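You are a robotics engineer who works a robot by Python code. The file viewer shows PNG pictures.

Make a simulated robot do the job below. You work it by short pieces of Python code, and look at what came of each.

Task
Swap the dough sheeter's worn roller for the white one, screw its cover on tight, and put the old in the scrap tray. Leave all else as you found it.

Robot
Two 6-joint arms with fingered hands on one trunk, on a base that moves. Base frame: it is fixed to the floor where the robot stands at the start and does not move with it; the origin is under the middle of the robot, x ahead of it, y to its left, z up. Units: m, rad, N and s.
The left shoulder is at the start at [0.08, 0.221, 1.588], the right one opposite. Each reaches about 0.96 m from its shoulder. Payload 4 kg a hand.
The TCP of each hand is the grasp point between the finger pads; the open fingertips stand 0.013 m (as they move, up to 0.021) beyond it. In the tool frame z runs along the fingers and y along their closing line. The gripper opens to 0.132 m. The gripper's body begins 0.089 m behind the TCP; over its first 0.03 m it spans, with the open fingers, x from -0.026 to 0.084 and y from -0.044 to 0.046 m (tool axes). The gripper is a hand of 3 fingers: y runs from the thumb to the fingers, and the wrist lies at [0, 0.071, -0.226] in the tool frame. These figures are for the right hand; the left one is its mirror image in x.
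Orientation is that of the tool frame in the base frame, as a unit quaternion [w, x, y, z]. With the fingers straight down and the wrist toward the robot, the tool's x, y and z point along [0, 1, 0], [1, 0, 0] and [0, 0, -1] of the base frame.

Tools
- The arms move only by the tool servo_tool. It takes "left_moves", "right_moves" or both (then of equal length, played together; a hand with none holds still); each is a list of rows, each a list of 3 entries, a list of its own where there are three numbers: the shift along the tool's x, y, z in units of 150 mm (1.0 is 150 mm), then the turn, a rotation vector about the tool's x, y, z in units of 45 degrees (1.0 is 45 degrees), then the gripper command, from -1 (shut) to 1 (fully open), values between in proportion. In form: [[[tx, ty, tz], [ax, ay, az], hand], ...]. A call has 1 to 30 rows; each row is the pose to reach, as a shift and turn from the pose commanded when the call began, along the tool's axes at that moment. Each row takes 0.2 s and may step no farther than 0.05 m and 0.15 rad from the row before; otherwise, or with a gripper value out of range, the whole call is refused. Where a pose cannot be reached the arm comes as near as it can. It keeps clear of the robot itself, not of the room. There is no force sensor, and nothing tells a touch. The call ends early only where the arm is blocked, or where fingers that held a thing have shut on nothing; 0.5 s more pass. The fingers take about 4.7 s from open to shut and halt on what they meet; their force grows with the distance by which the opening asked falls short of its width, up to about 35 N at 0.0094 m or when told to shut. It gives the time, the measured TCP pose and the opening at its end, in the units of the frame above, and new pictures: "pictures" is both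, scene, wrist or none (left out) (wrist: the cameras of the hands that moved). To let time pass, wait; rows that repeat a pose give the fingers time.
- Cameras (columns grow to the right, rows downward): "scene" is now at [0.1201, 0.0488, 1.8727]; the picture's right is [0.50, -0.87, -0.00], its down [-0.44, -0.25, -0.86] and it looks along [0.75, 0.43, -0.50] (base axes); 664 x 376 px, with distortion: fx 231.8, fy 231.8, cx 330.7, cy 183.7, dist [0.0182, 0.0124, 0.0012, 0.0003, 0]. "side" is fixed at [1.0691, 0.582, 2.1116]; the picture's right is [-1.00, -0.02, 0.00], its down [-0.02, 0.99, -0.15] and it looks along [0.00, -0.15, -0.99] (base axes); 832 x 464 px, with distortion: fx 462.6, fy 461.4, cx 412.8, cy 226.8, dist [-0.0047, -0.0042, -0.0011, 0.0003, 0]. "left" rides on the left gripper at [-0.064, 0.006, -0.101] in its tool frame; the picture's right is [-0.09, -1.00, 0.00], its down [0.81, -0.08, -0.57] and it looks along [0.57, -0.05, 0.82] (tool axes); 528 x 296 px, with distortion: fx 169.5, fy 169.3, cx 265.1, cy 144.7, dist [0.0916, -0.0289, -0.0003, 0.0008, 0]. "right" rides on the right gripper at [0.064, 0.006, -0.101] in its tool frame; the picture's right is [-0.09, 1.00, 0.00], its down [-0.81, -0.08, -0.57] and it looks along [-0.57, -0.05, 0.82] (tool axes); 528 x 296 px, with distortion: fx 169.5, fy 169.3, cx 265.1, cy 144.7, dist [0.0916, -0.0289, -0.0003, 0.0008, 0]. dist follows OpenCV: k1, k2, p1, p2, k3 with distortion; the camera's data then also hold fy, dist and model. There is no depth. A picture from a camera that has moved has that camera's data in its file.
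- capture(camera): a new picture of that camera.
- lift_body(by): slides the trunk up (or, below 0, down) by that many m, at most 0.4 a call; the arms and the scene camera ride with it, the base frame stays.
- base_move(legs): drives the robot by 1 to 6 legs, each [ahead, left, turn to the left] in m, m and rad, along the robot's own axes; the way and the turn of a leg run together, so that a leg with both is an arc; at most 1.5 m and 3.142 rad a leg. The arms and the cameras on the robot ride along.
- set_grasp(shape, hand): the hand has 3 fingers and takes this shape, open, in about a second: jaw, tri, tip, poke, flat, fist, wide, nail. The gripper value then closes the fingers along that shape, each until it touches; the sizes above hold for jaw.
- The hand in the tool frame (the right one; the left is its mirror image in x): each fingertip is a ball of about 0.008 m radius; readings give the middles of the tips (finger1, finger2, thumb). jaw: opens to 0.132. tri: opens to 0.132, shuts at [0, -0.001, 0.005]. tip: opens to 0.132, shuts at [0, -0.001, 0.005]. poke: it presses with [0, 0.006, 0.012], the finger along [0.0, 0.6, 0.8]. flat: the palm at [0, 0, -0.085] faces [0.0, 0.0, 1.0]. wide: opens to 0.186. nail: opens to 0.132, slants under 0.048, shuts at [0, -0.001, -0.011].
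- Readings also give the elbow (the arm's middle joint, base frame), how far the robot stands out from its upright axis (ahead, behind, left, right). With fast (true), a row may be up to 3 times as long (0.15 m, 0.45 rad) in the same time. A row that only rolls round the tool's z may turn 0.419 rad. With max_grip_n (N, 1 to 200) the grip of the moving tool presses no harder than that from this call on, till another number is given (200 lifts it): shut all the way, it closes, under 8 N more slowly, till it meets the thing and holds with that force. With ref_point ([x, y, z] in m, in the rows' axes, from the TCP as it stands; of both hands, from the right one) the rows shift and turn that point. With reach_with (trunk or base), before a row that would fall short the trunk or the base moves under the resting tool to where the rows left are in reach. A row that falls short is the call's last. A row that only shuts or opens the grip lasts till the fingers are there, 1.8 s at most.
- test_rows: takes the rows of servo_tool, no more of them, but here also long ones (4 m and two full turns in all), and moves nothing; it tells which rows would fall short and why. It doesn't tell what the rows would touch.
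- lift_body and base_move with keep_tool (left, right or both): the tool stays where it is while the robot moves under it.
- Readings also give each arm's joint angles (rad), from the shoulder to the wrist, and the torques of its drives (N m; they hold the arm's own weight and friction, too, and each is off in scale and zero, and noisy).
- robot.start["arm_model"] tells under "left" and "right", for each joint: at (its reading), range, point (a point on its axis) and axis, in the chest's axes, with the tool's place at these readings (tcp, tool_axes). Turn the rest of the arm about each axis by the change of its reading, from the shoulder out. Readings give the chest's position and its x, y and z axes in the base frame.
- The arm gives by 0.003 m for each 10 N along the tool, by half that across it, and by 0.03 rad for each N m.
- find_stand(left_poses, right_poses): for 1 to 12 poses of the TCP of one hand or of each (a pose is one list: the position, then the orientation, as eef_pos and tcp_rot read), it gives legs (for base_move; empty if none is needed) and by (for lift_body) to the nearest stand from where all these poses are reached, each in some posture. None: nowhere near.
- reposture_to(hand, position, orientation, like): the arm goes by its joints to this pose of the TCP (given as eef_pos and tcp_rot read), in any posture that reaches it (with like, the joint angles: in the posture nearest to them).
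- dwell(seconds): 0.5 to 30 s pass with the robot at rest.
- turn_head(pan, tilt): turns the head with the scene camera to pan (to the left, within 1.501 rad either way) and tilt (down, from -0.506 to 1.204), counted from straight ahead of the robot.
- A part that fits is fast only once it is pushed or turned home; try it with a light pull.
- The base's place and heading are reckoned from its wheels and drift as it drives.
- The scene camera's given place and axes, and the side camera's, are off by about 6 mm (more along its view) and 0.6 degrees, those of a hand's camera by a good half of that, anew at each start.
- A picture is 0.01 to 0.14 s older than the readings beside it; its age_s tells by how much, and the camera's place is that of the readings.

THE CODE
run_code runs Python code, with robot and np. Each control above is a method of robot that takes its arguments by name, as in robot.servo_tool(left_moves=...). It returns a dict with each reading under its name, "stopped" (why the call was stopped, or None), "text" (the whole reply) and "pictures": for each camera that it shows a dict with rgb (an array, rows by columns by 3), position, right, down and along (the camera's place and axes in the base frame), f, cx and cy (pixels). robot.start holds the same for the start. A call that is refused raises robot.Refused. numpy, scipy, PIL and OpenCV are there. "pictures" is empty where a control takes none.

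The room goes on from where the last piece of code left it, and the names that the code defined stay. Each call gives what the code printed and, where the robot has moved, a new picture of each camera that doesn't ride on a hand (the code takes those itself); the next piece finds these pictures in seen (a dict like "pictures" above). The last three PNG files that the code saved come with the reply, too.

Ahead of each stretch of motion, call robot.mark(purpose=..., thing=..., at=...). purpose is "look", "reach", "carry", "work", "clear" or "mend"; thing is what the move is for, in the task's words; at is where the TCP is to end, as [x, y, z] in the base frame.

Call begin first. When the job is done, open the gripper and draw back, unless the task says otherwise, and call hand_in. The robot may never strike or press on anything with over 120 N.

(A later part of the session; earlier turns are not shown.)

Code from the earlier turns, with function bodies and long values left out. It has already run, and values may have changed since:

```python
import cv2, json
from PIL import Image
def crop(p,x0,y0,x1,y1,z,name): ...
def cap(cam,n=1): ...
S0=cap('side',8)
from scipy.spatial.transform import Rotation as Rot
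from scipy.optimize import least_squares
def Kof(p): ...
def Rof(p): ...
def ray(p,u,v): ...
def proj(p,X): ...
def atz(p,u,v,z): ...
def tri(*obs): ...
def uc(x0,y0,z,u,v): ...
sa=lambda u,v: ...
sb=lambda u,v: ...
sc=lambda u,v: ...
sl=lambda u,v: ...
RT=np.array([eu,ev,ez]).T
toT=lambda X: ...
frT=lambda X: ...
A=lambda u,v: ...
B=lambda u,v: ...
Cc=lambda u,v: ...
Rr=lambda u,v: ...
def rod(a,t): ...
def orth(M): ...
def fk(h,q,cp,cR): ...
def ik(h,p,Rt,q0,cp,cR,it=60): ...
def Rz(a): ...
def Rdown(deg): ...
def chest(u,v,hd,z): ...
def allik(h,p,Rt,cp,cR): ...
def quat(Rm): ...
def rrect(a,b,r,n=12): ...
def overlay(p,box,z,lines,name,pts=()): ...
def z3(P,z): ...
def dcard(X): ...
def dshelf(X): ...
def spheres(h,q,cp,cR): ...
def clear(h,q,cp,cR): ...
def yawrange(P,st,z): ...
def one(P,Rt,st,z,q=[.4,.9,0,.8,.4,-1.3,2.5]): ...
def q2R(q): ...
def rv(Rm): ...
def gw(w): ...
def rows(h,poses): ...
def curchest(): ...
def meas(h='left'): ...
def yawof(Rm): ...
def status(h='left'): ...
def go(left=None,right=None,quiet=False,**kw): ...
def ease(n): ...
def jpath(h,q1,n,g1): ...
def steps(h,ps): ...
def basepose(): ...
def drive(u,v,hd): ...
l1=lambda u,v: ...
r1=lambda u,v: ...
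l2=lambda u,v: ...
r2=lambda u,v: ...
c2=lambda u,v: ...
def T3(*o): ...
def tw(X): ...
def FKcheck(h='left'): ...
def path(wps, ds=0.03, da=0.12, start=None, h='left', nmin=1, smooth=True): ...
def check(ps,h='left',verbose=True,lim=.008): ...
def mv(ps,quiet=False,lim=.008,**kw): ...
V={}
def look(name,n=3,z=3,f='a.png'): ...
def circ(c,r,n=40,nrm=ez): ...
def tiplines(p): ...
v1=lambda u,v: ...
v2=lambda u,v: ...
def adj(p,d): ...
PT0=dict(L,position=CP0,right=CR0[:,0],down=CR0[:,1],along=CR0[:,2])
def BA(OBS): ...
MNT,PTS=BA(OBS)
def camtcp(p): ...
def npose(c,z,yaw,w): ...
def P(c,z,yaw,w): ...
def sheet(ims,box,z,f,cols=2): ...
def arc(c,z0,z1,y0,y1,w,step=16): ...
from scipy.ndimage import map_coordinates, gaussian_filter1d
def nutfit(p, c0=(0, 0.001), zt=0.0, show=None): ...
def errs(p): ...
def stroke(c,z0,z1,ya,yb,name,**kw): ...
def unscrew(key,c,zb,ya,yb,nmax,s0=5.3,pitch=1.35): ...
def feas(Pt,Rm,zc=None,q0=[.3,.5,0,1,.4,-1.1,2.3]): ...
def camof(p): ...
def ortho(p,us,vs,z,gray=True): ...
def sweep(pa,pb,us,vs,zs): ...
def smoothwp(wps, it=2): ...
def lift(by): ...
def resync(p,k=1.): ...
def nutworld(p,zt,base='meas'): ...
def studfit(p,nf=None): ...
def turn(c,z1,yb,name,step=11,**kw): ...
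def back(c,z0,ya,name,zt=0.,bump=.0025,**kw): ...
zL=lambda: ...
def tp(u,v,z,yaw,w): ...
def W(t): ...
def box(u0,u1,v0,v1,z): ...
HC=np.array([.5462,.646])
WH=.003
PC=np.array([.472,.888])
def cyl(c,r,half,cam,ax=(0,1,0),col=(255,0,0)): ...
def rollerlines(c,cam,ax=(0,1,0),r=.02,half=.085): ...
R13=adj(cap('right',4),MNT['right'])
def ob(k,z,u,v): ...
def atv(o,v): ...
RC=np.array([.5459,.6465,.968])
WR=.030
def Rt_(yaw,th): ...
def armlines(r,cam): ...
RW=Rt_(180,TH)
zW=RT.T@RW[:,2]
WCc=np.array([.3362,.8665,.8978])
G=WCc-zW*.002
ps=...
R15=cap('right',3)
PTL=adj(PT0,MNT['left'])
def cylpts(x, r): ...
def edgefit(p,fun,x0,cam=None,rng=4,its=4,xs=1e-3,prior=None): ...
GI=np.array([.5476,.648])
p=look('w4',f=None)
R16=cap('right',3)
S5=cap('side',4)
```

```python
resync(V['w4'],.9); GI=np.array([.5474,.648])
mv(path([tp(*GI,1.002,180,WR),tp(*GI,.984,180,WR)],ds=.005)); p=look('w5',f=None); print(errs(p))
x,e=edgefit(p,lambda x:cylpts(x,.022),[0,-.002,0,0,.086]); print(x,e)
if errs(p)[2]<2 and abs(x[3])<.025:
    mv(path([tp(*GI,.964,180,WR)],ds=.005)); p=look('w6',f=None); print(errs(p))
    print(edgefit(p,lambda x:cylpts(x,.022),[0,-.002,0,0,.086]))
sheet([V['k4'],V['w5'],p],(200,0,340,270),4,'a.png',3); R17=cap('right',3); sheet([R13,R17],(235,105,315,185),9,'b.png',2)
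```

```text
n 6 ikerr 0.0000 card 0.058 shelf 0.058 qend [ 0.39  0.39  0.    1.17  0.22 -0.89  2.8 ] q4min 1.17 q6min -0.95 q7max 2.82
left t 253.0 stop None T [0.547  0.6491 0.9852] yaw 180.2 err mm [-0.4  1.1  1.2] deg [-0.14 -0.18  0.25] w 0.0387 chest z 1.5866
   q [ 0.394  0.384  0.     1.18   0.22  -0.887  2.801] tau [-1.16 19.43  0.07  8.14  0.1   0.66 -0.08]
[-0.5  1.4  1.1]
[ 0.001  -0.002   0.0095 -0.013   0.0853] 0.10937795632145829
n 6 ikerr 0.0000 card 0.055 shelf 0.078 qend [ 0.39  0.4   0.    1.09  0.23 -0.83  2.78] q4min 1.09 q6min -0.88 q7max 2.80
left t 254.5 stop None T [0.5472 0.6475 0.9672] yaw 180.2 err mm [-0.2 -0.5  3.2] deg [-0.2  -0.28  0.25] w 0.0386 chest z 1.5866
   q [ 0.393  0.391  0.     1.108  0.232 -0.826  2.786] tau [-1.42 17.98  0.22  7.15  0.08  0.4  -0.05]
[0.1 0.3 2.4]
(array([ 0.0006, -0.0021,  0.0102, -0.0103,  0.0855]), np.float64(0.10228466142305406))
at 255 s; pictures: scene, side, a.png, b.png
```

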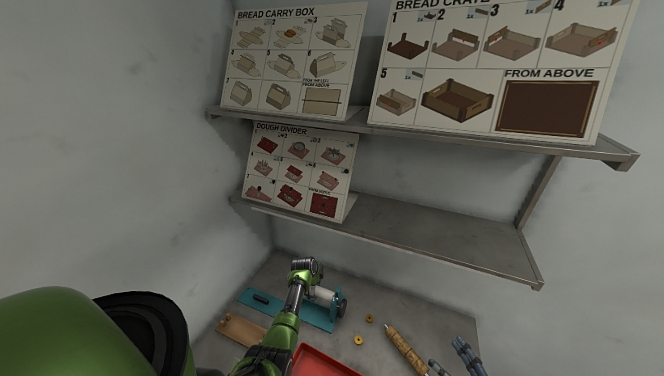

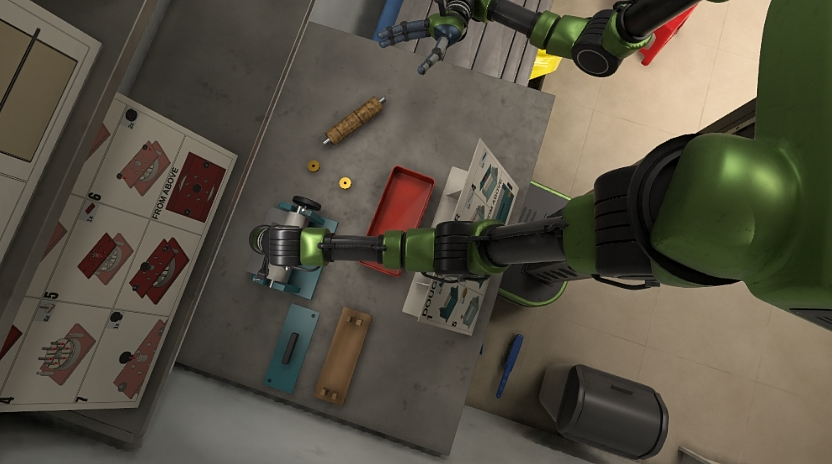

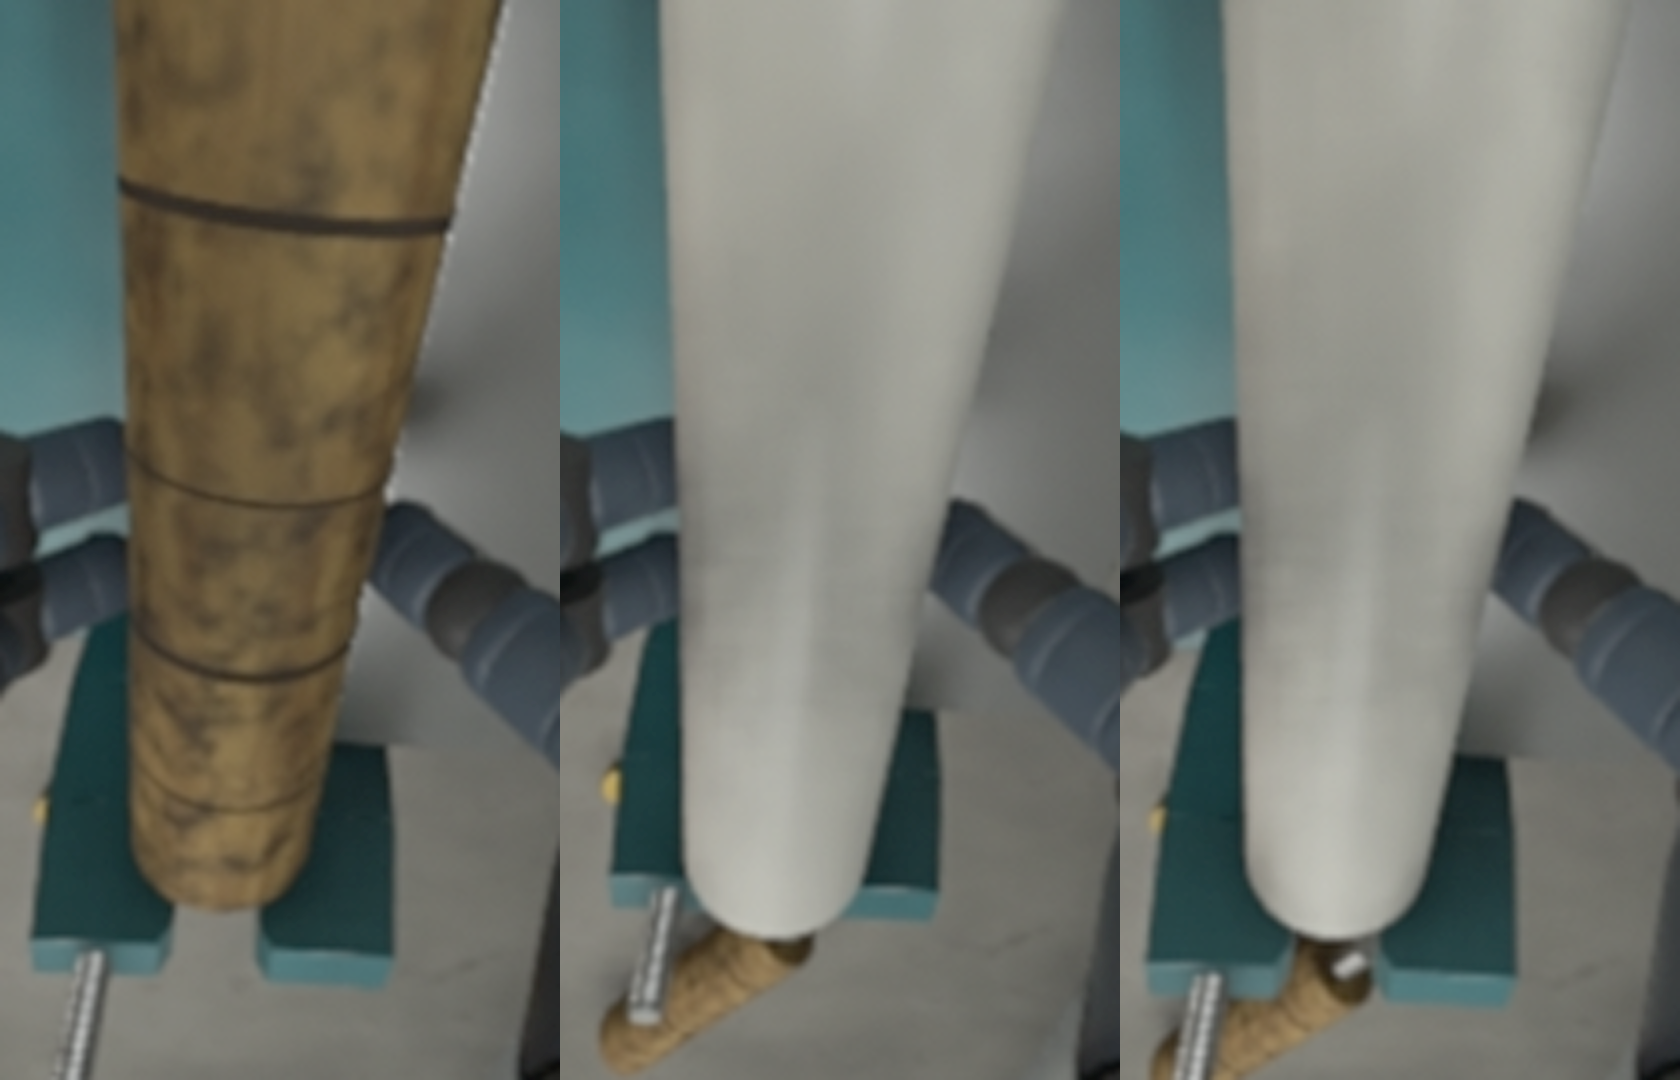

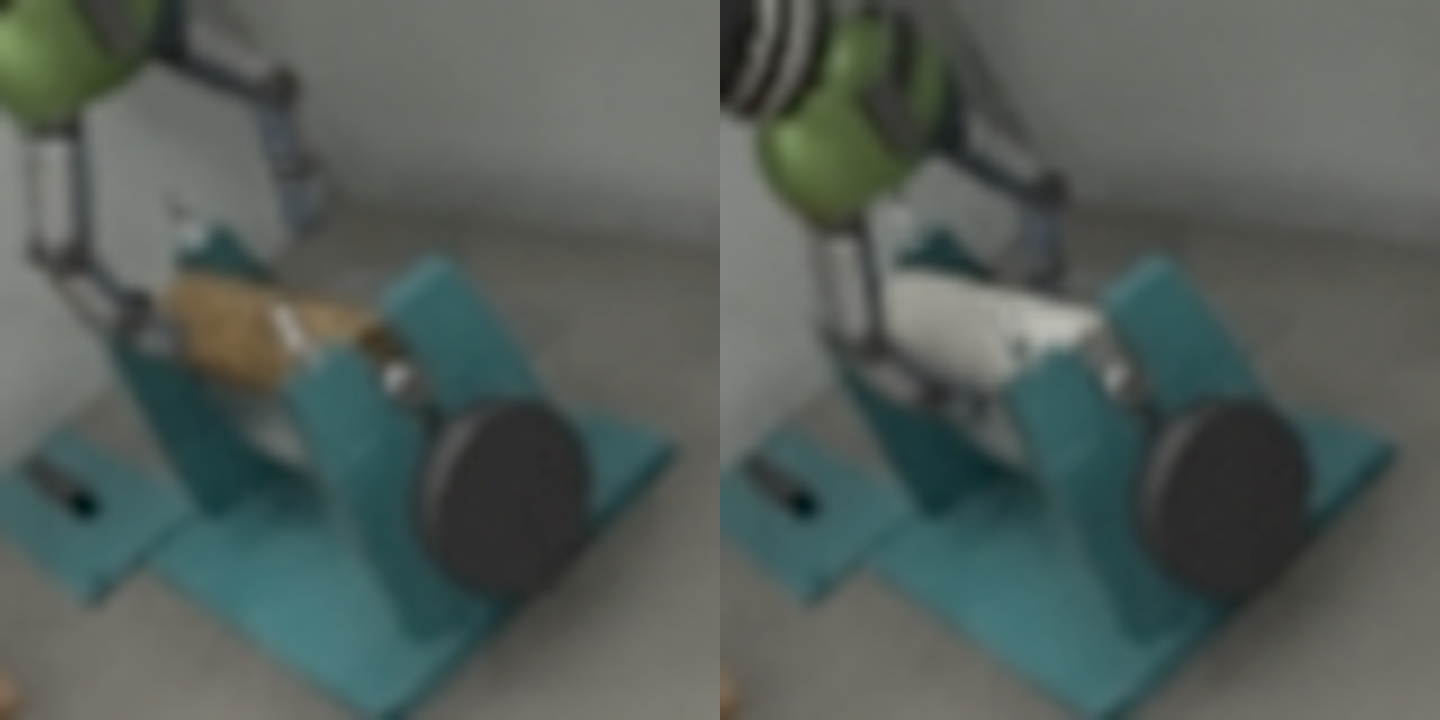

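```python
robot.mark(purpose='work',thing="press the white roller home",at=frT([*GI,.964]).tolist())
mv([W(tp(*GI,.9625,180,WR)),W(tp(*GI,.961,180,WR))]); p=look('w7',f=None); print(errs(p),edgefit(p,lambda x:cylpts(x,.022),[0,-.002,0,0,.086]))
robot.mark(purpose='clear',thing="white roller",at=frT([.54,.725,1.045]).tolist())
ps=[W(tp(*GI,.961,180,.062))]
ps+=path([tp(*GI,1.0,180,.062),tp(.547,.652,1.025,180,.062),tp(.546,.67,1.04,180,.06),tp(.54,.725,1.045,180,.05)],ds=.025,start=ps[0])
mv(ps); p=look('w8',f=None); print(errs(p))
sheet([V['k2'],V['w8']],(200,20,350,240),5,'a.png'); R18=cap('right',4); sheet([R13,R18],(235,105,315,185),9,'b.png',2)
```

```text
n 2 ikerr 0.0001 card 0.057 shelf 0.096 qend [ 0.39  0.4   0.    1.08  0.23 -0.81  2.78] q4min 1.08 q6min -0.82 q7max 2.78
left t 255.1 stop None T [0.5475 0.6478 0.9654] yaw 180.2 err mm [ 0.1 -0.2  4.4] deg [-0.2  -0.28  0.25] w 0.0387 chest z 1.5879
   q [ 0.393  0.394  0.     1.1    0.232 -0.819  2.784] tau [-1.07 15.6   0.23  5.15 -0.06  0.03  0.01]
[-0.3  0.1  4.5] (array([ 0.0005, -0.0026,  0.0088, -0.0067,  0.0857]), np.float64(0.10068843391471834))
n 8 ikerr 0.0001 card 0.057 shelf 0.032 qend [ 0.53  0.44  0.    1.27  0.29 -1.07  2.68] q4min 1.08 q6min -1.07 q7max 2.82
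left t 258.4 stop None T [0.5422 0.7264 1.0453] yaw 180.2 err mm [2.2 1.4 0.3] deg [ 0.09 -0.07  0.16] w 0.0501 chest z 1.5878
   q [ 0.532  0.44   0.     1.269  0.29  -1.065  2.684] tau [-0.37 17.62  0.38  6.72  0.15  0.31 -0.08]
[2.  1.  0.5]
at 258 s; pictures: scene, side, a.png, b.png
```

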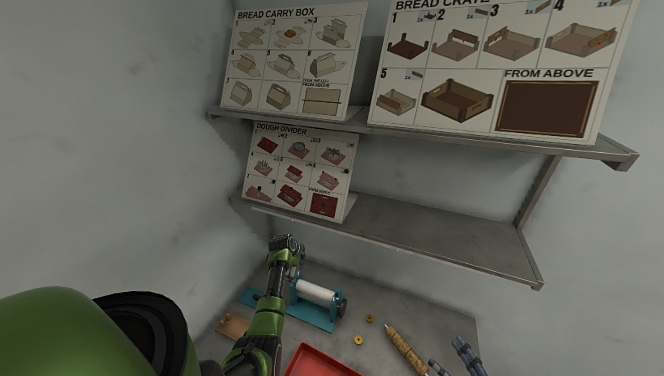

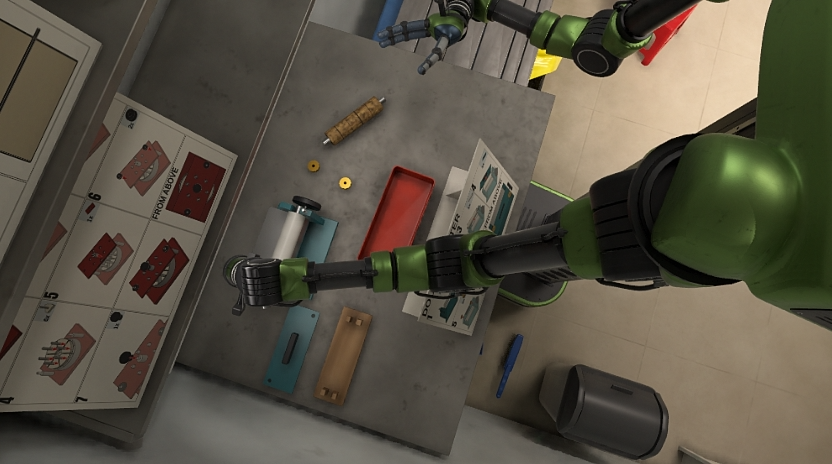

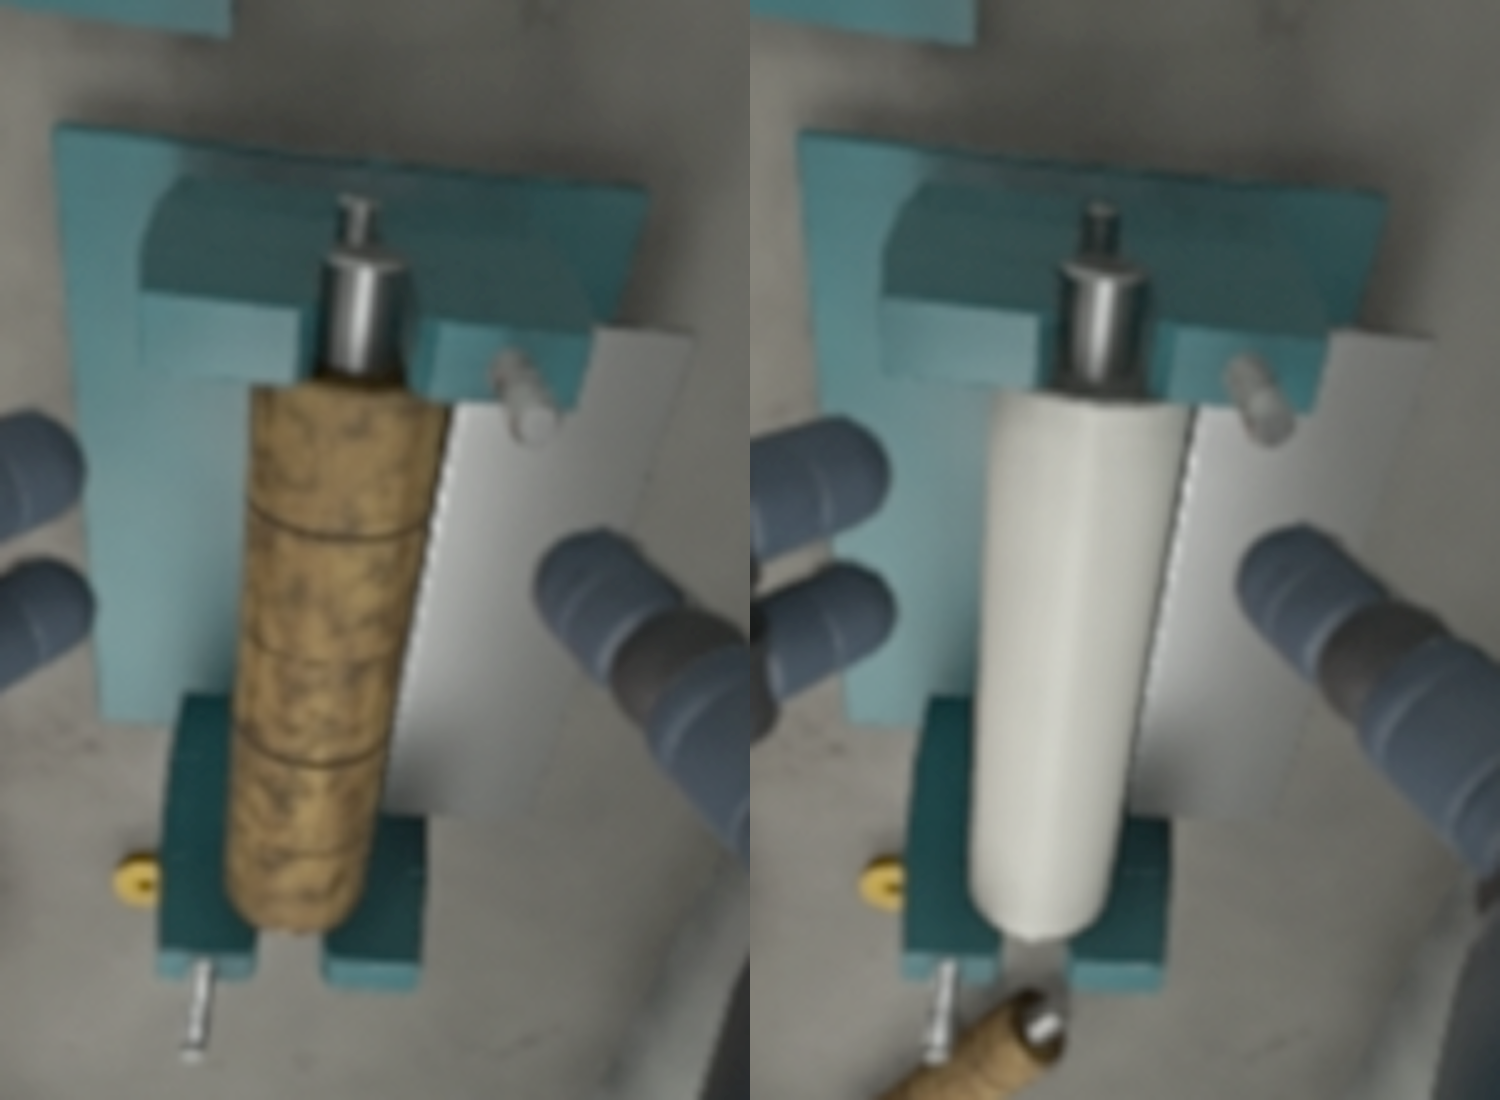

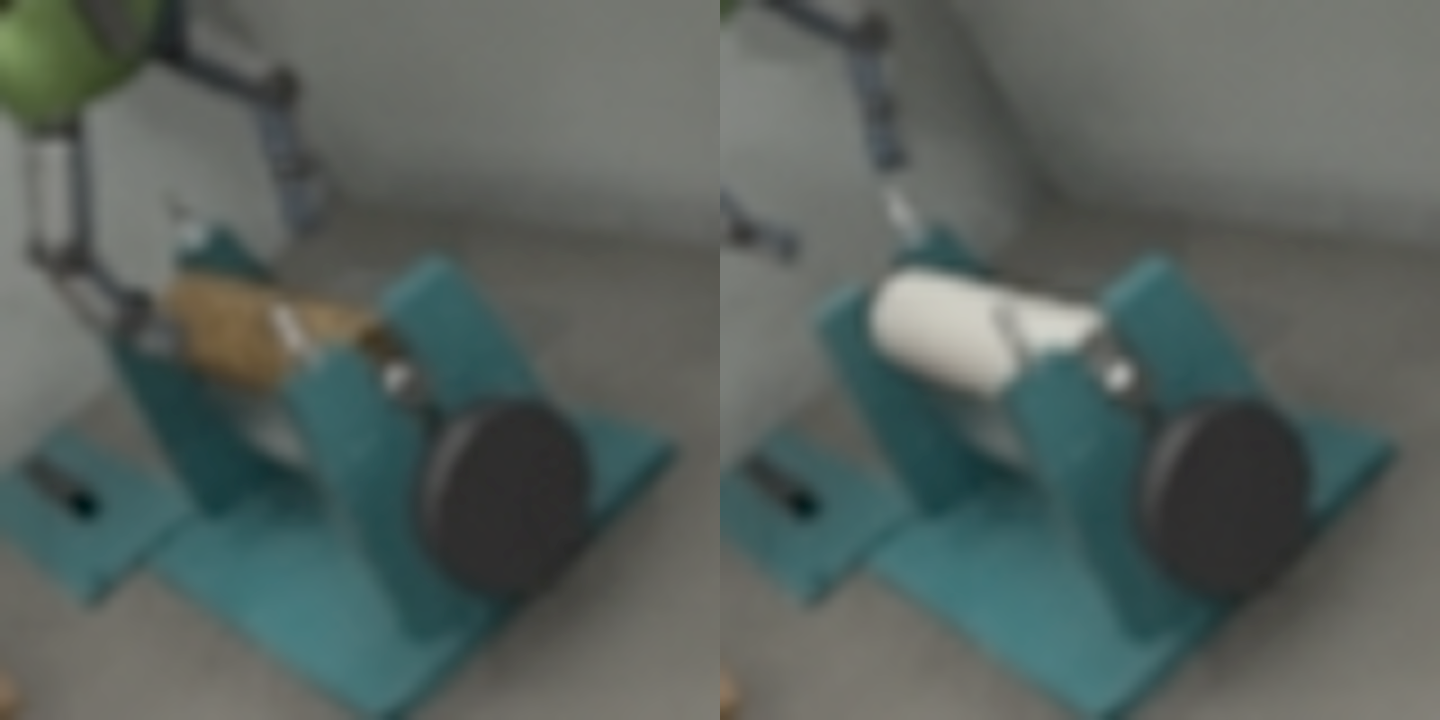

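```python
resync(V['w8'],.8)
robot.mark(purpose='reach',thing="sheeter's cover",at=frT([*PC,.882]).tolist())
mv(path(smoothwp([tp(.50,.82,1.055,180,.032),tp(*PC,1.03,180,.032),tp(*PC,.96,180,.032)]),ds=.032))
lift(-.05); p=look('c1',z=2,f='b.png'); print(errs(p))
def covpts(x,hw=.040,hl=.108,hh=.020,hhw=.007,hhl=.040):
    # cover in tool frame: x = centre of its top face (3), rotation vector (3)
    Rm=Rot.from_rotvec(x[3:6]).as_matrix(); ls=np.linspace
    segs=[ls([-.068,hw,0],[-.022,hw,0],20),ls([-.068,-hw,0],[.005,-hw,0],25),ls([.08,hw,0],[hl-.004,hw,0],10),ls([.07,-hw,0],[hl-.004,-hw,0],12),ls([hl,.015,0],[hl,-.036,0],20),
          ls([-.035,hhw,-hh+.001],[-.024,hhw,-hh+.001],6),ls([-.035,-hhw,-hh+.001],[-.016,-hhw,-hh+.001],8),ls([.022,hhw,-hh+.001],[.036,hhw,-hh+.001],6),ls([.015,-hhw,-hh+.001],[.036,-hhw,-hh+.001],8),ls([hhl,.004,-hh+.0005],[hhl,-.004,-hh+.0005],6)]
    return [s_@Rm.T+x[:3] for s_ in segs]
def est(p): return (camtcp(p)[0]+p['tcp'][0])/2,orth(camtcp(p)[1]+p['tcp'][1])
def showfit(p,segs,box=(180,0,350,230),z=3):
    return overlay(dict(PTL,rgb=p['rgb']),box,z,[(s_,(255,0,0)) for s_ in segs],'t.png')
ims=[]
for k,c in (('h1',[.546,.6465,1.002]),('h2',[.546,.6465,1.002]),('k1',[.4715,.888,.865]),('c1',[.4715,.888,.865])):
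    t,Rx=est(V[k]); x0=np.r_[Rx.T@(frT(c)-t),0,0,0,.04,.108,.02,.007,.04]; rr=rv(Rx.T@Rdown(180))
    x,e=edgefit(V[k],lambda x:covpts(x,*x[6:]),x0,rng=3,prior=lambda x:np.r_[(x[2]-x0[2])*3000,(x[0]-x0[0])*3000,(x[3:5]-rr[:2])*500,(x[8]-.02)*3000])
    print(k,x,round(e,2),toT(t+Rx@x[:3])); ims.append(showfit(V[k],covpts(x,*x[6:])))
Image.fromarray(np.hstack(ims)).save('a.png')
```

```text
n 9 ikerr 0.0000 card 0.072 shelf 0.036 qend [ 0.85  0.59  0.    0.78  0.58 -0.89  2.16] q4min 0.78 q6min -1.13 q7max 2.65
left t 260.9 stop None T [0.4694 0.8874 0.9616] yaw 180.2 err mm [-2.6 -0.6  1.6] deg [0.   0.   0.16] w 0.0318 chest z 1.5861
   q [ 0.852  0.578  0.     0.792  0.576 -0.892  2.162] tau [-1.7  19.99  0.23  5.96  0.24  0.3  -0.1 ]
chest dz -0.04859999999999998 [-0.79, 0.05]
left t 262.2 stop None T [0.4699 0.8882 0.9118] yaw 180.2 err mm [-2.1  0.2  1.8] deg [0.   0.   0.16] w 0.0318 chest z 1.5375
   q [ 0.852  0.579  0.     0.792  0.576 -0.892  2.164] tau [-1.08 20.18 -0.04  6.45  0.28  0.34 -0.12]
[-2.8 -0.3  1.7]
h1 [ 0.0013 -0.0002  0.0428  0.0006 -0.0031  0.0058  0.0397  0.1082  0.02    0.008   0.043 ] 0.1 [0.5455 0.6465 1.002 ]
h2 [ 0.0007  0.0011  0.017   0.0099 -0.0023  0.0087  0.0397  0.1062  0.02    0.0079  0.042 ] 0.11 [0.5458 0.6465 1.002 ]
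k1 [-0.0004  0.0016  0.0632  0.0017 -0.0035  0.0094  0.04    0.1075  0.02    0.008   0.0412] 0.1 [0.4706 0.888  0.865 ]
c1 [-0.0003 -0.0069  0.0467  0.0017  0.0001 -0.0331  0.0423  0.1079  0.02    0.0086  0.0345] 0.32 [0.476 0.888 0.865]
at 262 s; pictures: scene, side, b.png, t.png
```

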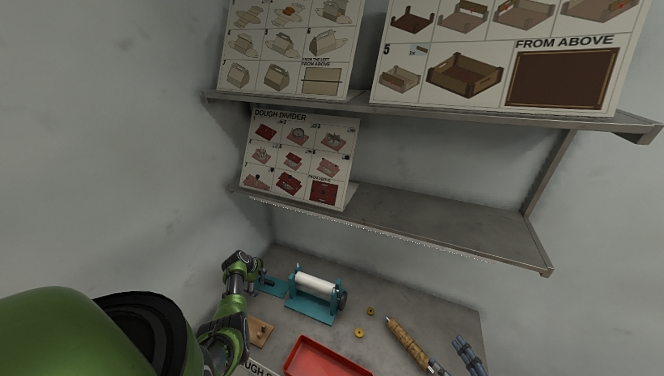

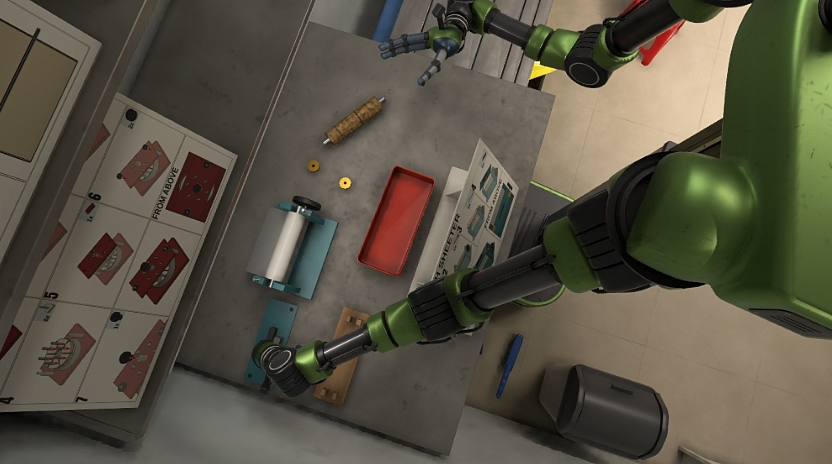

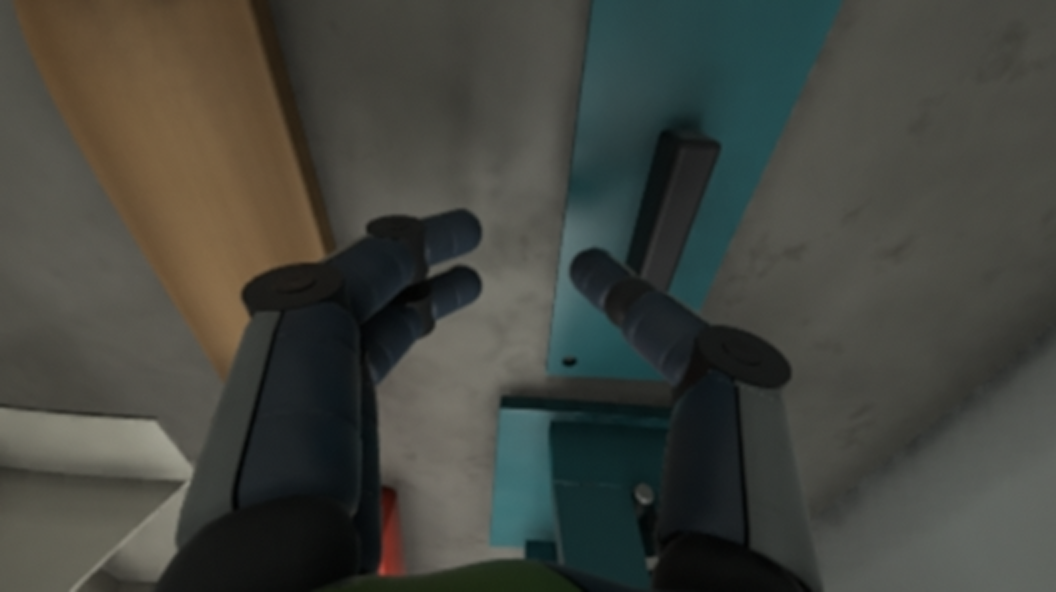

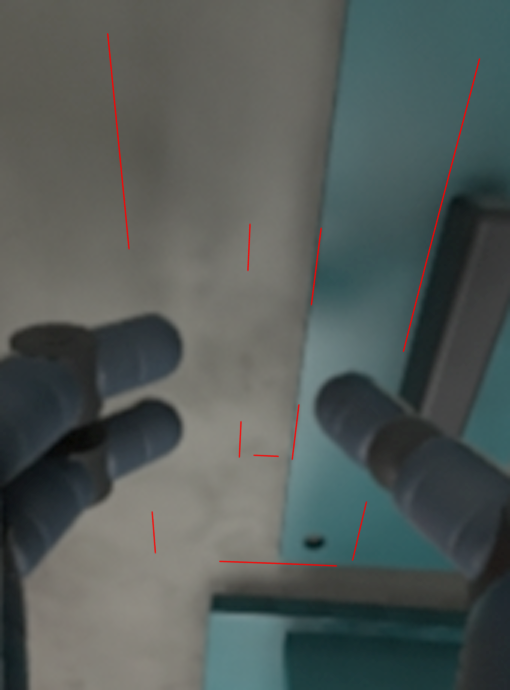

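```python
S6=cap('side',4); R19=cap('right',4); p2=look('c2',f=None)
sheet([S0,S5,S6],(235,80,530,420),2,'a.png',3)
d=np.abs(S6['rgb'].astype(int)-S5['rgb']).max(2); Image.fromarray(cv2.resize(np.clip(d*4,0,255).astype(np.uint8),None,fx=1.5,fy=1.5)).save('b.png')
print('still moving?',np.abs(p2['rgb'].astype(int)-V['c1']['rgb']).max())
cam=camof(p2); print([toT(atz(cam,u/2,v/2,.865)) for u,v in [(592,0),(548,376),(842,0),(705,300)]])
DIM=(.0398,.1075,.02,.008,.042)
t,Rx=est(p2); x0=np.r_[Rx.T@(frT([.531,.888,.865])-t),0,0,0]; rr=rv(Rx.T@Rdown(180))
x,e=edgefit(p2,lambda x:covpts(x,*DIM),x0,rng=4,prior=lambda x:np.r_[(x[2]-x0[2])*3000,(x[3:5]-rr[:2])*500]); print(x,e,toT(t+Rx@x[:3]))
Image.fromarray(showfit(p2,covpts(x,*DIM),(250,0,440,220),4)).save('c.png')
```

```text
still moving? 10
[array([0.4842, 0.9648, 0.865 ]), array([0.4928, 0.7795, 0.865 ]), array([0.5645, 0.9706, 0.865 ]), array([0.5696, 0.8491, 0.865 ])]
[-0.0045 -0.0571  0.0437 -0.034   0.0002 -0.0321] 0.2668441282889058 [0.5262 0.8924 0.8679]
at 262 s; pictures: b.png, t.png, c.png
```

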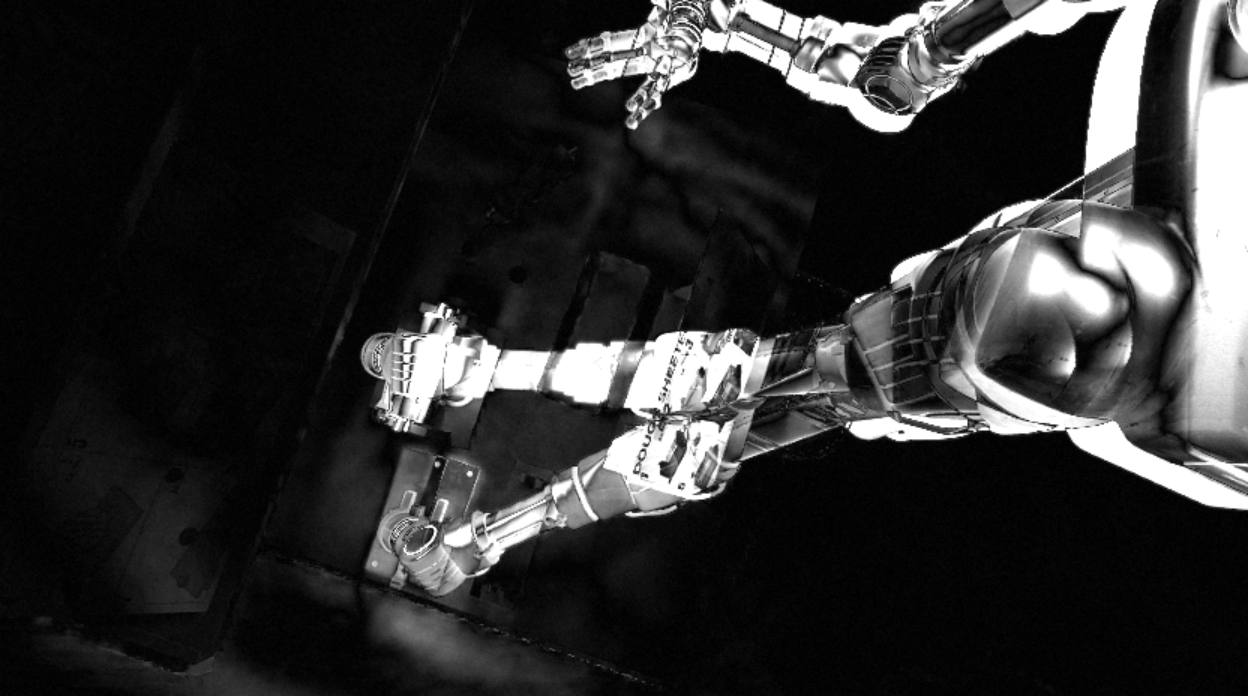

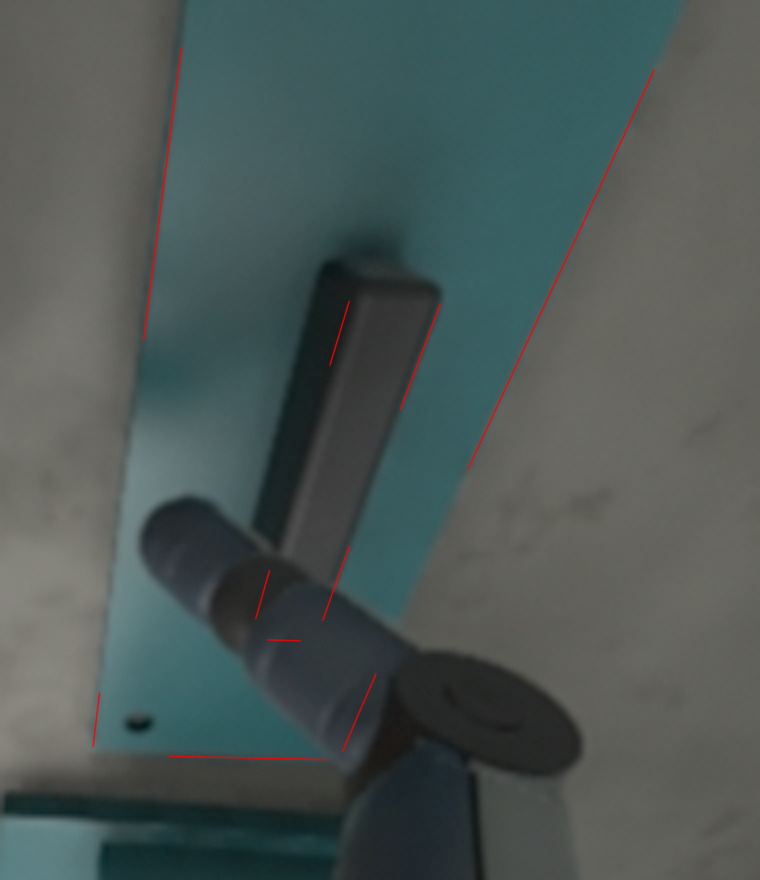

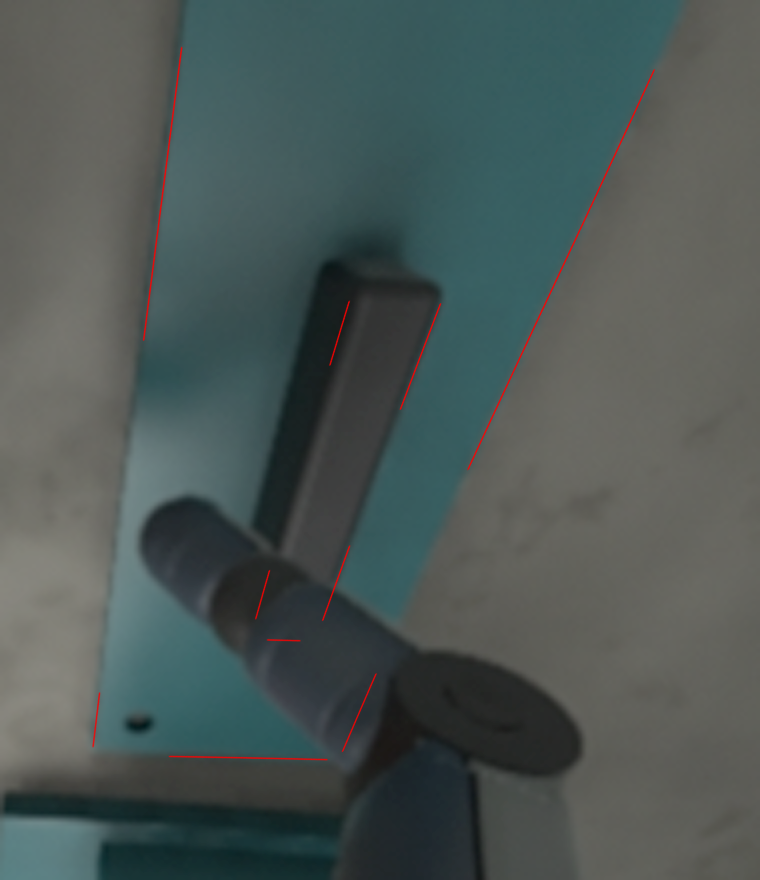

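```python
def covpts2(x): return covpts(x,*DIM)[:5]
x0=np.r_[Rx.T@(frT([.528,.889,.865])-t),0,0,-.04]
x,e=edgefit(p2,lambda x:[covpts2(np.r_[x[0],x[1],x0[2],rr[:2],x[2]])[i] for i in (0,1,2,4)],[x0[0],x0[1],-.04],rng=3); X=toT(t+Rx@[x[0],x[1],x0[2]]); print(x,e,X,yawof(Rx@Rz(x[2])))
PC2=X[:2]; YC=yawof(Rx@Rz(x[2]))+.3
for zc in (1.49,1.48,1.47,1.46): print(zc,[feas([*PC2,z],Rdown(YC),zc,q0=[.8,.7,0,.6,.6,-.8,2.1]) for z in (.882,.90,.915)])
print(feas([*PC2,.975],Rdown(YC),q0=[.8,.7,0,.6,.6,-.8,2.1]))
```

```text
[-0.002  -0.0575 -0.0209] 0.2315900888919245 [0.5266 0.8899 0.865 ] 181.36343215402778
1.49 ['q4 0.39 q6 -0.72 q7 2.15 card 0.070 shelf 0.178', 'q4 0.58 q6 -0.82 q7 2.24 card 0.053 shelf 0.162', 'q4 0.68 q6 -0.88 q7 2.29 card 0.047 shelf 0.148']
1.48 ['q4 0.51 q6 -0.78 q7 2.21 card 0.051 shelf 0.178', 'q4 0.65 q6 -0.86 q7 2.27 card 0.040 shelf 0.162', 'q4 0.74 q6 -0.92 q7 2.31 card 0.036 shelf 0.148']
1.47 ['q4 0.60 q6 -0.83 q7 2.25 card 0.036 shelf 0.178', 'q4 0.71 q6 -0.90 q7 2.30 card 0.029 shelf 0.162', 'q4 0.79 q6 -0.95 q7 2.34 card 0.025 shelf 0.148']
1.46 ['q4 0.67 q6 -0.87 q7 2.28 card 0.023 shelf 0.178', 'q4 0.76 q6 -0.94 q7 2.32 card 0.018 shelf 0.162', 'q4 0.83 q6 -0.99 q7 2.36 card 0.015 shelf 0.148']
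q4 0.75 q6 -0.93 q7 2.32 card 0.085 shelf 0.095
at 262 s; pictures: none, as the robot has not moved
```

```python
def covfit(p,x0=(0,.001,.017,0,0,.009),rng=4):
    x,e=edgefit(p,lambda x:covpts(x,*DIM),x0,rng=rng,its=6); return x,round(float(e),2)
for k,r0 in (('h2',0),('h3',.1),('h4',.1),('h5',.05)): print(k,covfit(V[k],(0,.001,.017,r0,0,.009)))
resync(p2,.8)
robot.mark(purpose='reach',thing="sheeter's cover",at=frT([*PC2,.882]).tolist())
mv(path([tp(PC2[0]+.001,PC2[1],.965,YC,.032)],ds=.022))
lift(-.055); p=look('c3',z=2,f='a.png'); print(errs(p))
t,Rx=est(p); x0=np.r_[Rx.T@(frT([*PC2,.865])-t),0,0,.009]; rr=rv(Rx.T@Rdown(YC))
x,e=edgefit(p,lambda x:covpts(x,*DIM),x0,rng=4,prior=lambda x:np.r_[(x[2]-x0[2])*3000,(x[3:5]-rr[:2])*500]); print(x,e,toT(t+Rx@x[:3]))
Image.fromarray(showfit(p,covpts(x,*DIM),z=4)).save('c.png')
```

```text
h2 (array([ 0.0011,  0.0011,  0.0174,  0.011 , -0.0087,  0.0081]), 0.1)
h3 (array([0.0011, 0.0009, 0.0175, 0.0561, 0.0057, 0.0104]), 0.11)
h4 (array([0.0006, 0.0007, 0.0172, 0.0545, 0.0098, 0.0082]), 0.11)
h5 (array([ 0.0008,  0.0009,  0.017 ,  0.0067, -0.0019,  0.0065]), 0.11)
n 5 ikerr 0.0001 card 0.035 shelf 0.103 qend [ 0.79  0.73  0.    0.69  0.51 -0.89  2.29] q4min 0.69 q6min -0.90 q7max 2.29
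left t 263.7 stop None T [0.527  0.8894 0.9631] yaw 181.8 err mm [-0.6 -0.5 -1.9] deg [-0.12  0.23  0.14] w 0.0318 chest z 1.5383
   q [ 0.789  0.726  0.     0.688  0.51  -0.887  2.292] tau [-1.28 22.7   0.39  6.52  0.14  0.33  0.  ]
chest dz -0.05469999999999997 [-0.735, 0.105]
left t 265.2 stop None T [0.5276 0.89   0.9075] yaw 181.8 err mm [-0.   0.1 -2.5] deg [-0.12  0.23  0.14] w 0.0318 chest z 1.4836
   q [ 0.789  0.728  0.     0.682  0.511 -0.883  2.29 ] tau [-1.12 22.38  0.11  6.39  0.27  0.34 -0.11]
[-0.7 -0.2 -2.4]
[-0.0014 -0.0003  0.0426  0.0045 -0.0022 -0.004 ] 0.09998110635532315 [0.527 0.891 0.865]
at 265 s; pictures: scene, side, a.png, t.png, c.png
```

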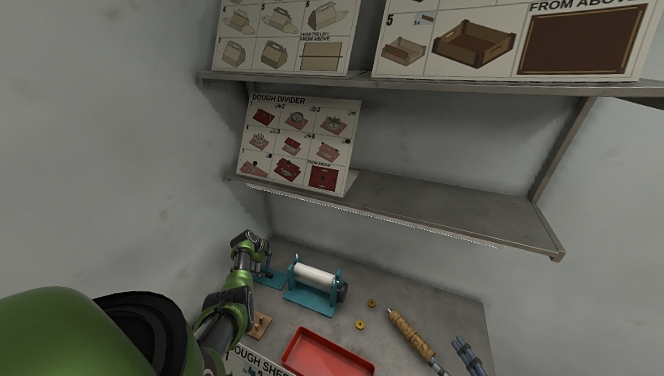

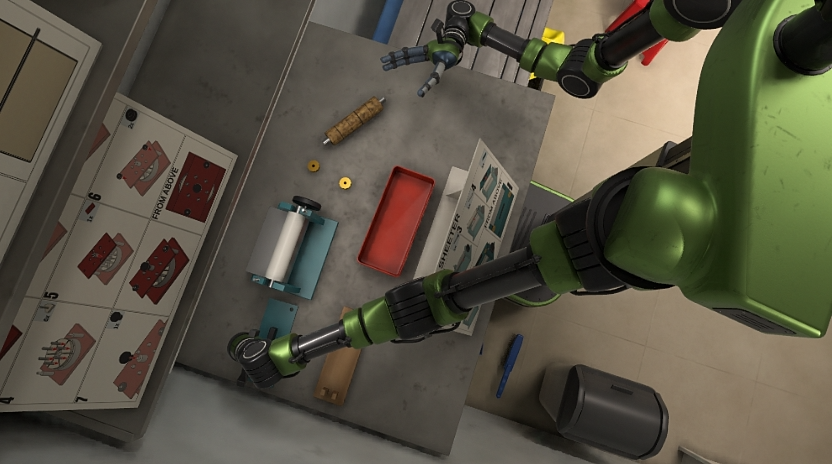

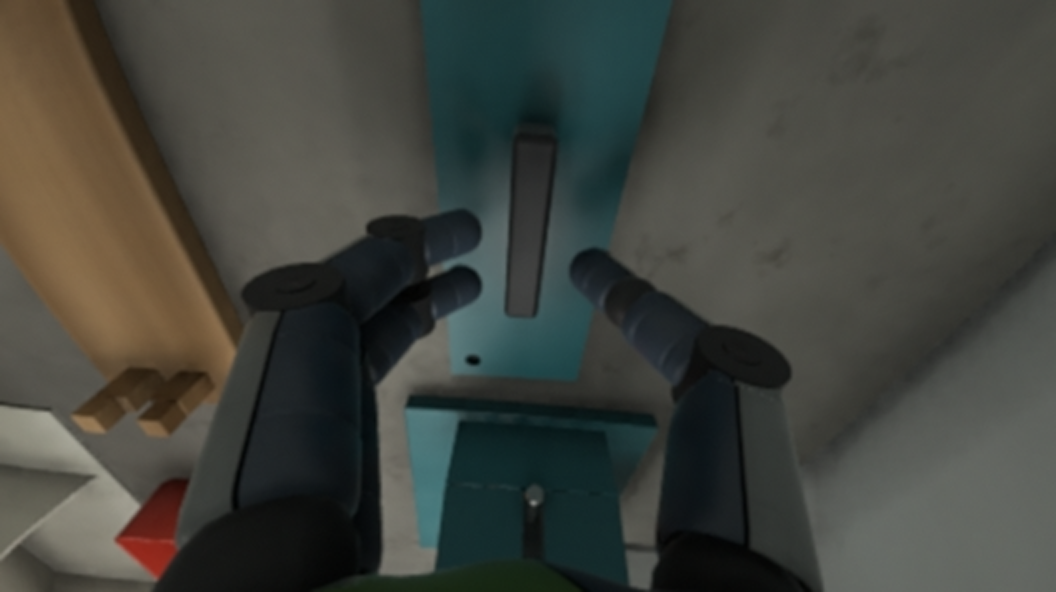

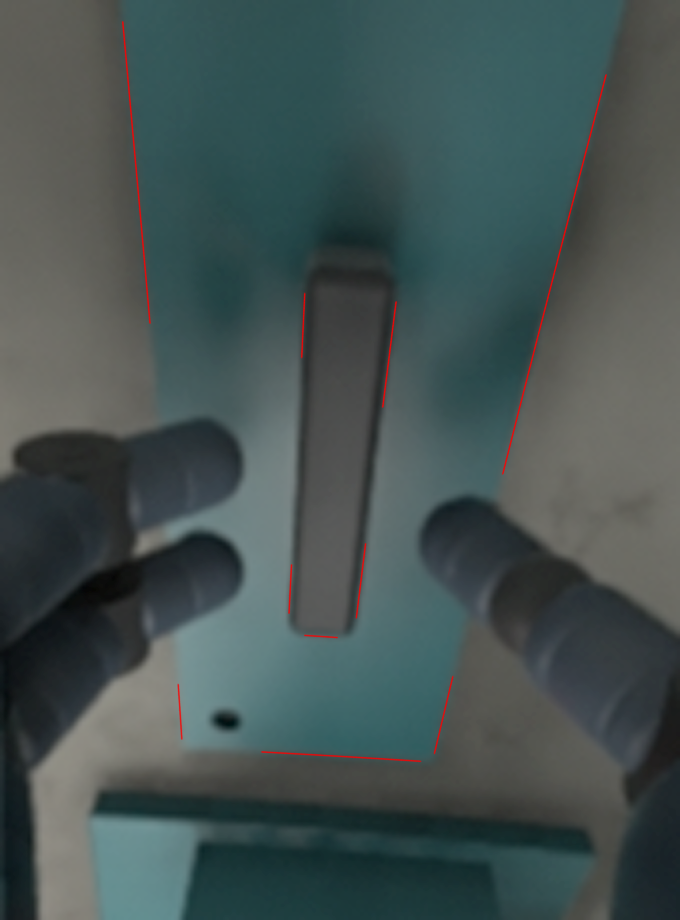

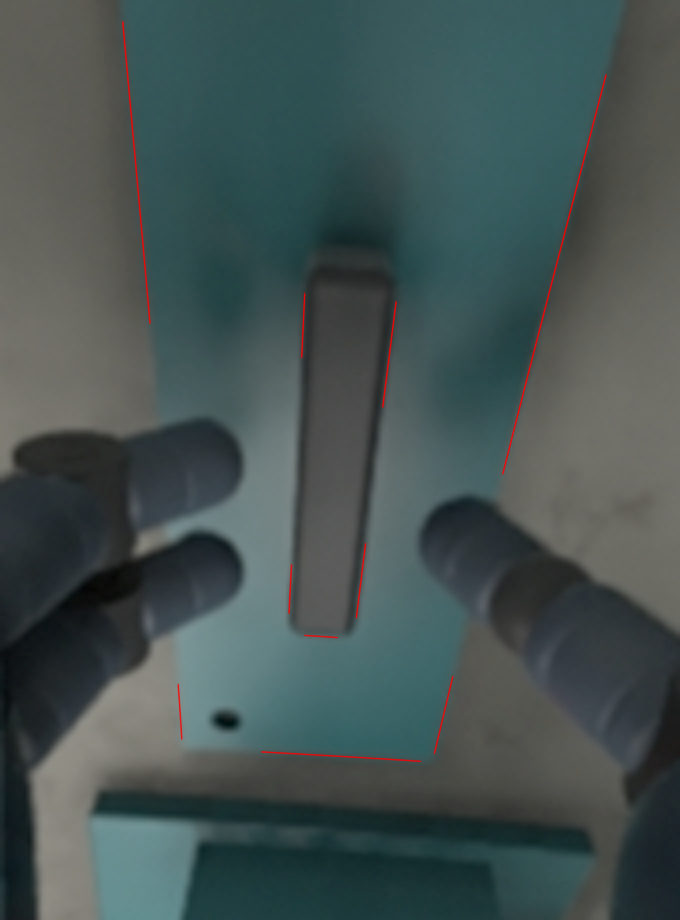

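```python
resync(p,.8); GC=np.array([.528,.8915]); YC2=YC+.7
mv(path([tp(*GC,.8826,YC2,.03)],ds=.008)+[W(tp(*GC,.8826,YC2,WH))],max_grip_n=26)
p=look('c4',f=None); print(errs(p),covfit(p))
robot.mark(purpose='carry',thing="sheeter's cover",at=frT([*HC,1.019]).tolist())
lift(.06); p=look('c5',f=None); x,e=covfit(p,(0,.001,.017,.05,0,.009)); print(errs(p),x,e)
# seated pose of the cover, as measured before it came off
t2,Rx2=est(V['h2']); x2,_=covfit(V['h2']); t1,Rx1=est(V['h1']); x1,_=covfit(V['h1'],(.001,0,.043,0,0,.006))
for t_,R_,x_ in ((t1,Rx1,x1),(t2,Rx2,x2)): print('seated',toT(t_+R_@x_[:3]),np.degrees(RT.T@rv(R_@Rot.from_rotvec(x_[3:]).as_matrix()@Rdown(180).T)))
Image.fromarray(showfit(p,covpts(x,*DIM),z=4)).save('c.png')
```

```text
n 6 ikerr 0.0000 card 0.041 shelf 0.157 qend [ 0.79  0.79  0.    0.48  0.57 -0.76  2.21] q4min 0.48 q6min -0.87 q7max 2.28
left t 269.0 stop None T [0.5283 0.8923 0.8814] yaw 182.3 err mm [ 0.3  0.8 -1.2] deg [-0.28  0.2  -0.08] w 0.0131 chest z 1.4822
   q [ 0.791  0.808  0.     0.452  0.579 -0.754  2.196] tau [-1.42 23.72  0.17  7.17  0.19  0.22  0.05]
[-0.1  0.7 -1.3] (array([ 0.0019,  0.0007,  0.0161,  0.0254, -0.0074,  0.0043]), 0.11)
chest dz 0.0596000000000001 [-0.795, 0.045]
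left t 270.5 stop None T [0.5299 0.8912 0.9431] yaw 182.3 err mm [ 1.9 -0.3  0.5] deg [-0.28  0.2  -0.08] w 0.013 chest z 1.5418
   q [ 0.789  0.796  0.     0.48   0.571 -0.764  2.208] tau [-0.84 24.07  0.12  7.42  0.19  0.25  0.  ]
[1.5 0.1 0.5] [ 0.0022  0.0004  0.0164  0.0484 -0.0111 -0.0033] 0.1
seated [0.5455 0.6452 1.0017] [ 0.1531 -0.0856 -0.1519]
seated [0.5458 0.6461 1.0016] [ 0.3818 -0.4227 -0.1201]
at 271 s; pictures: scene, side, t.png, c.png
```

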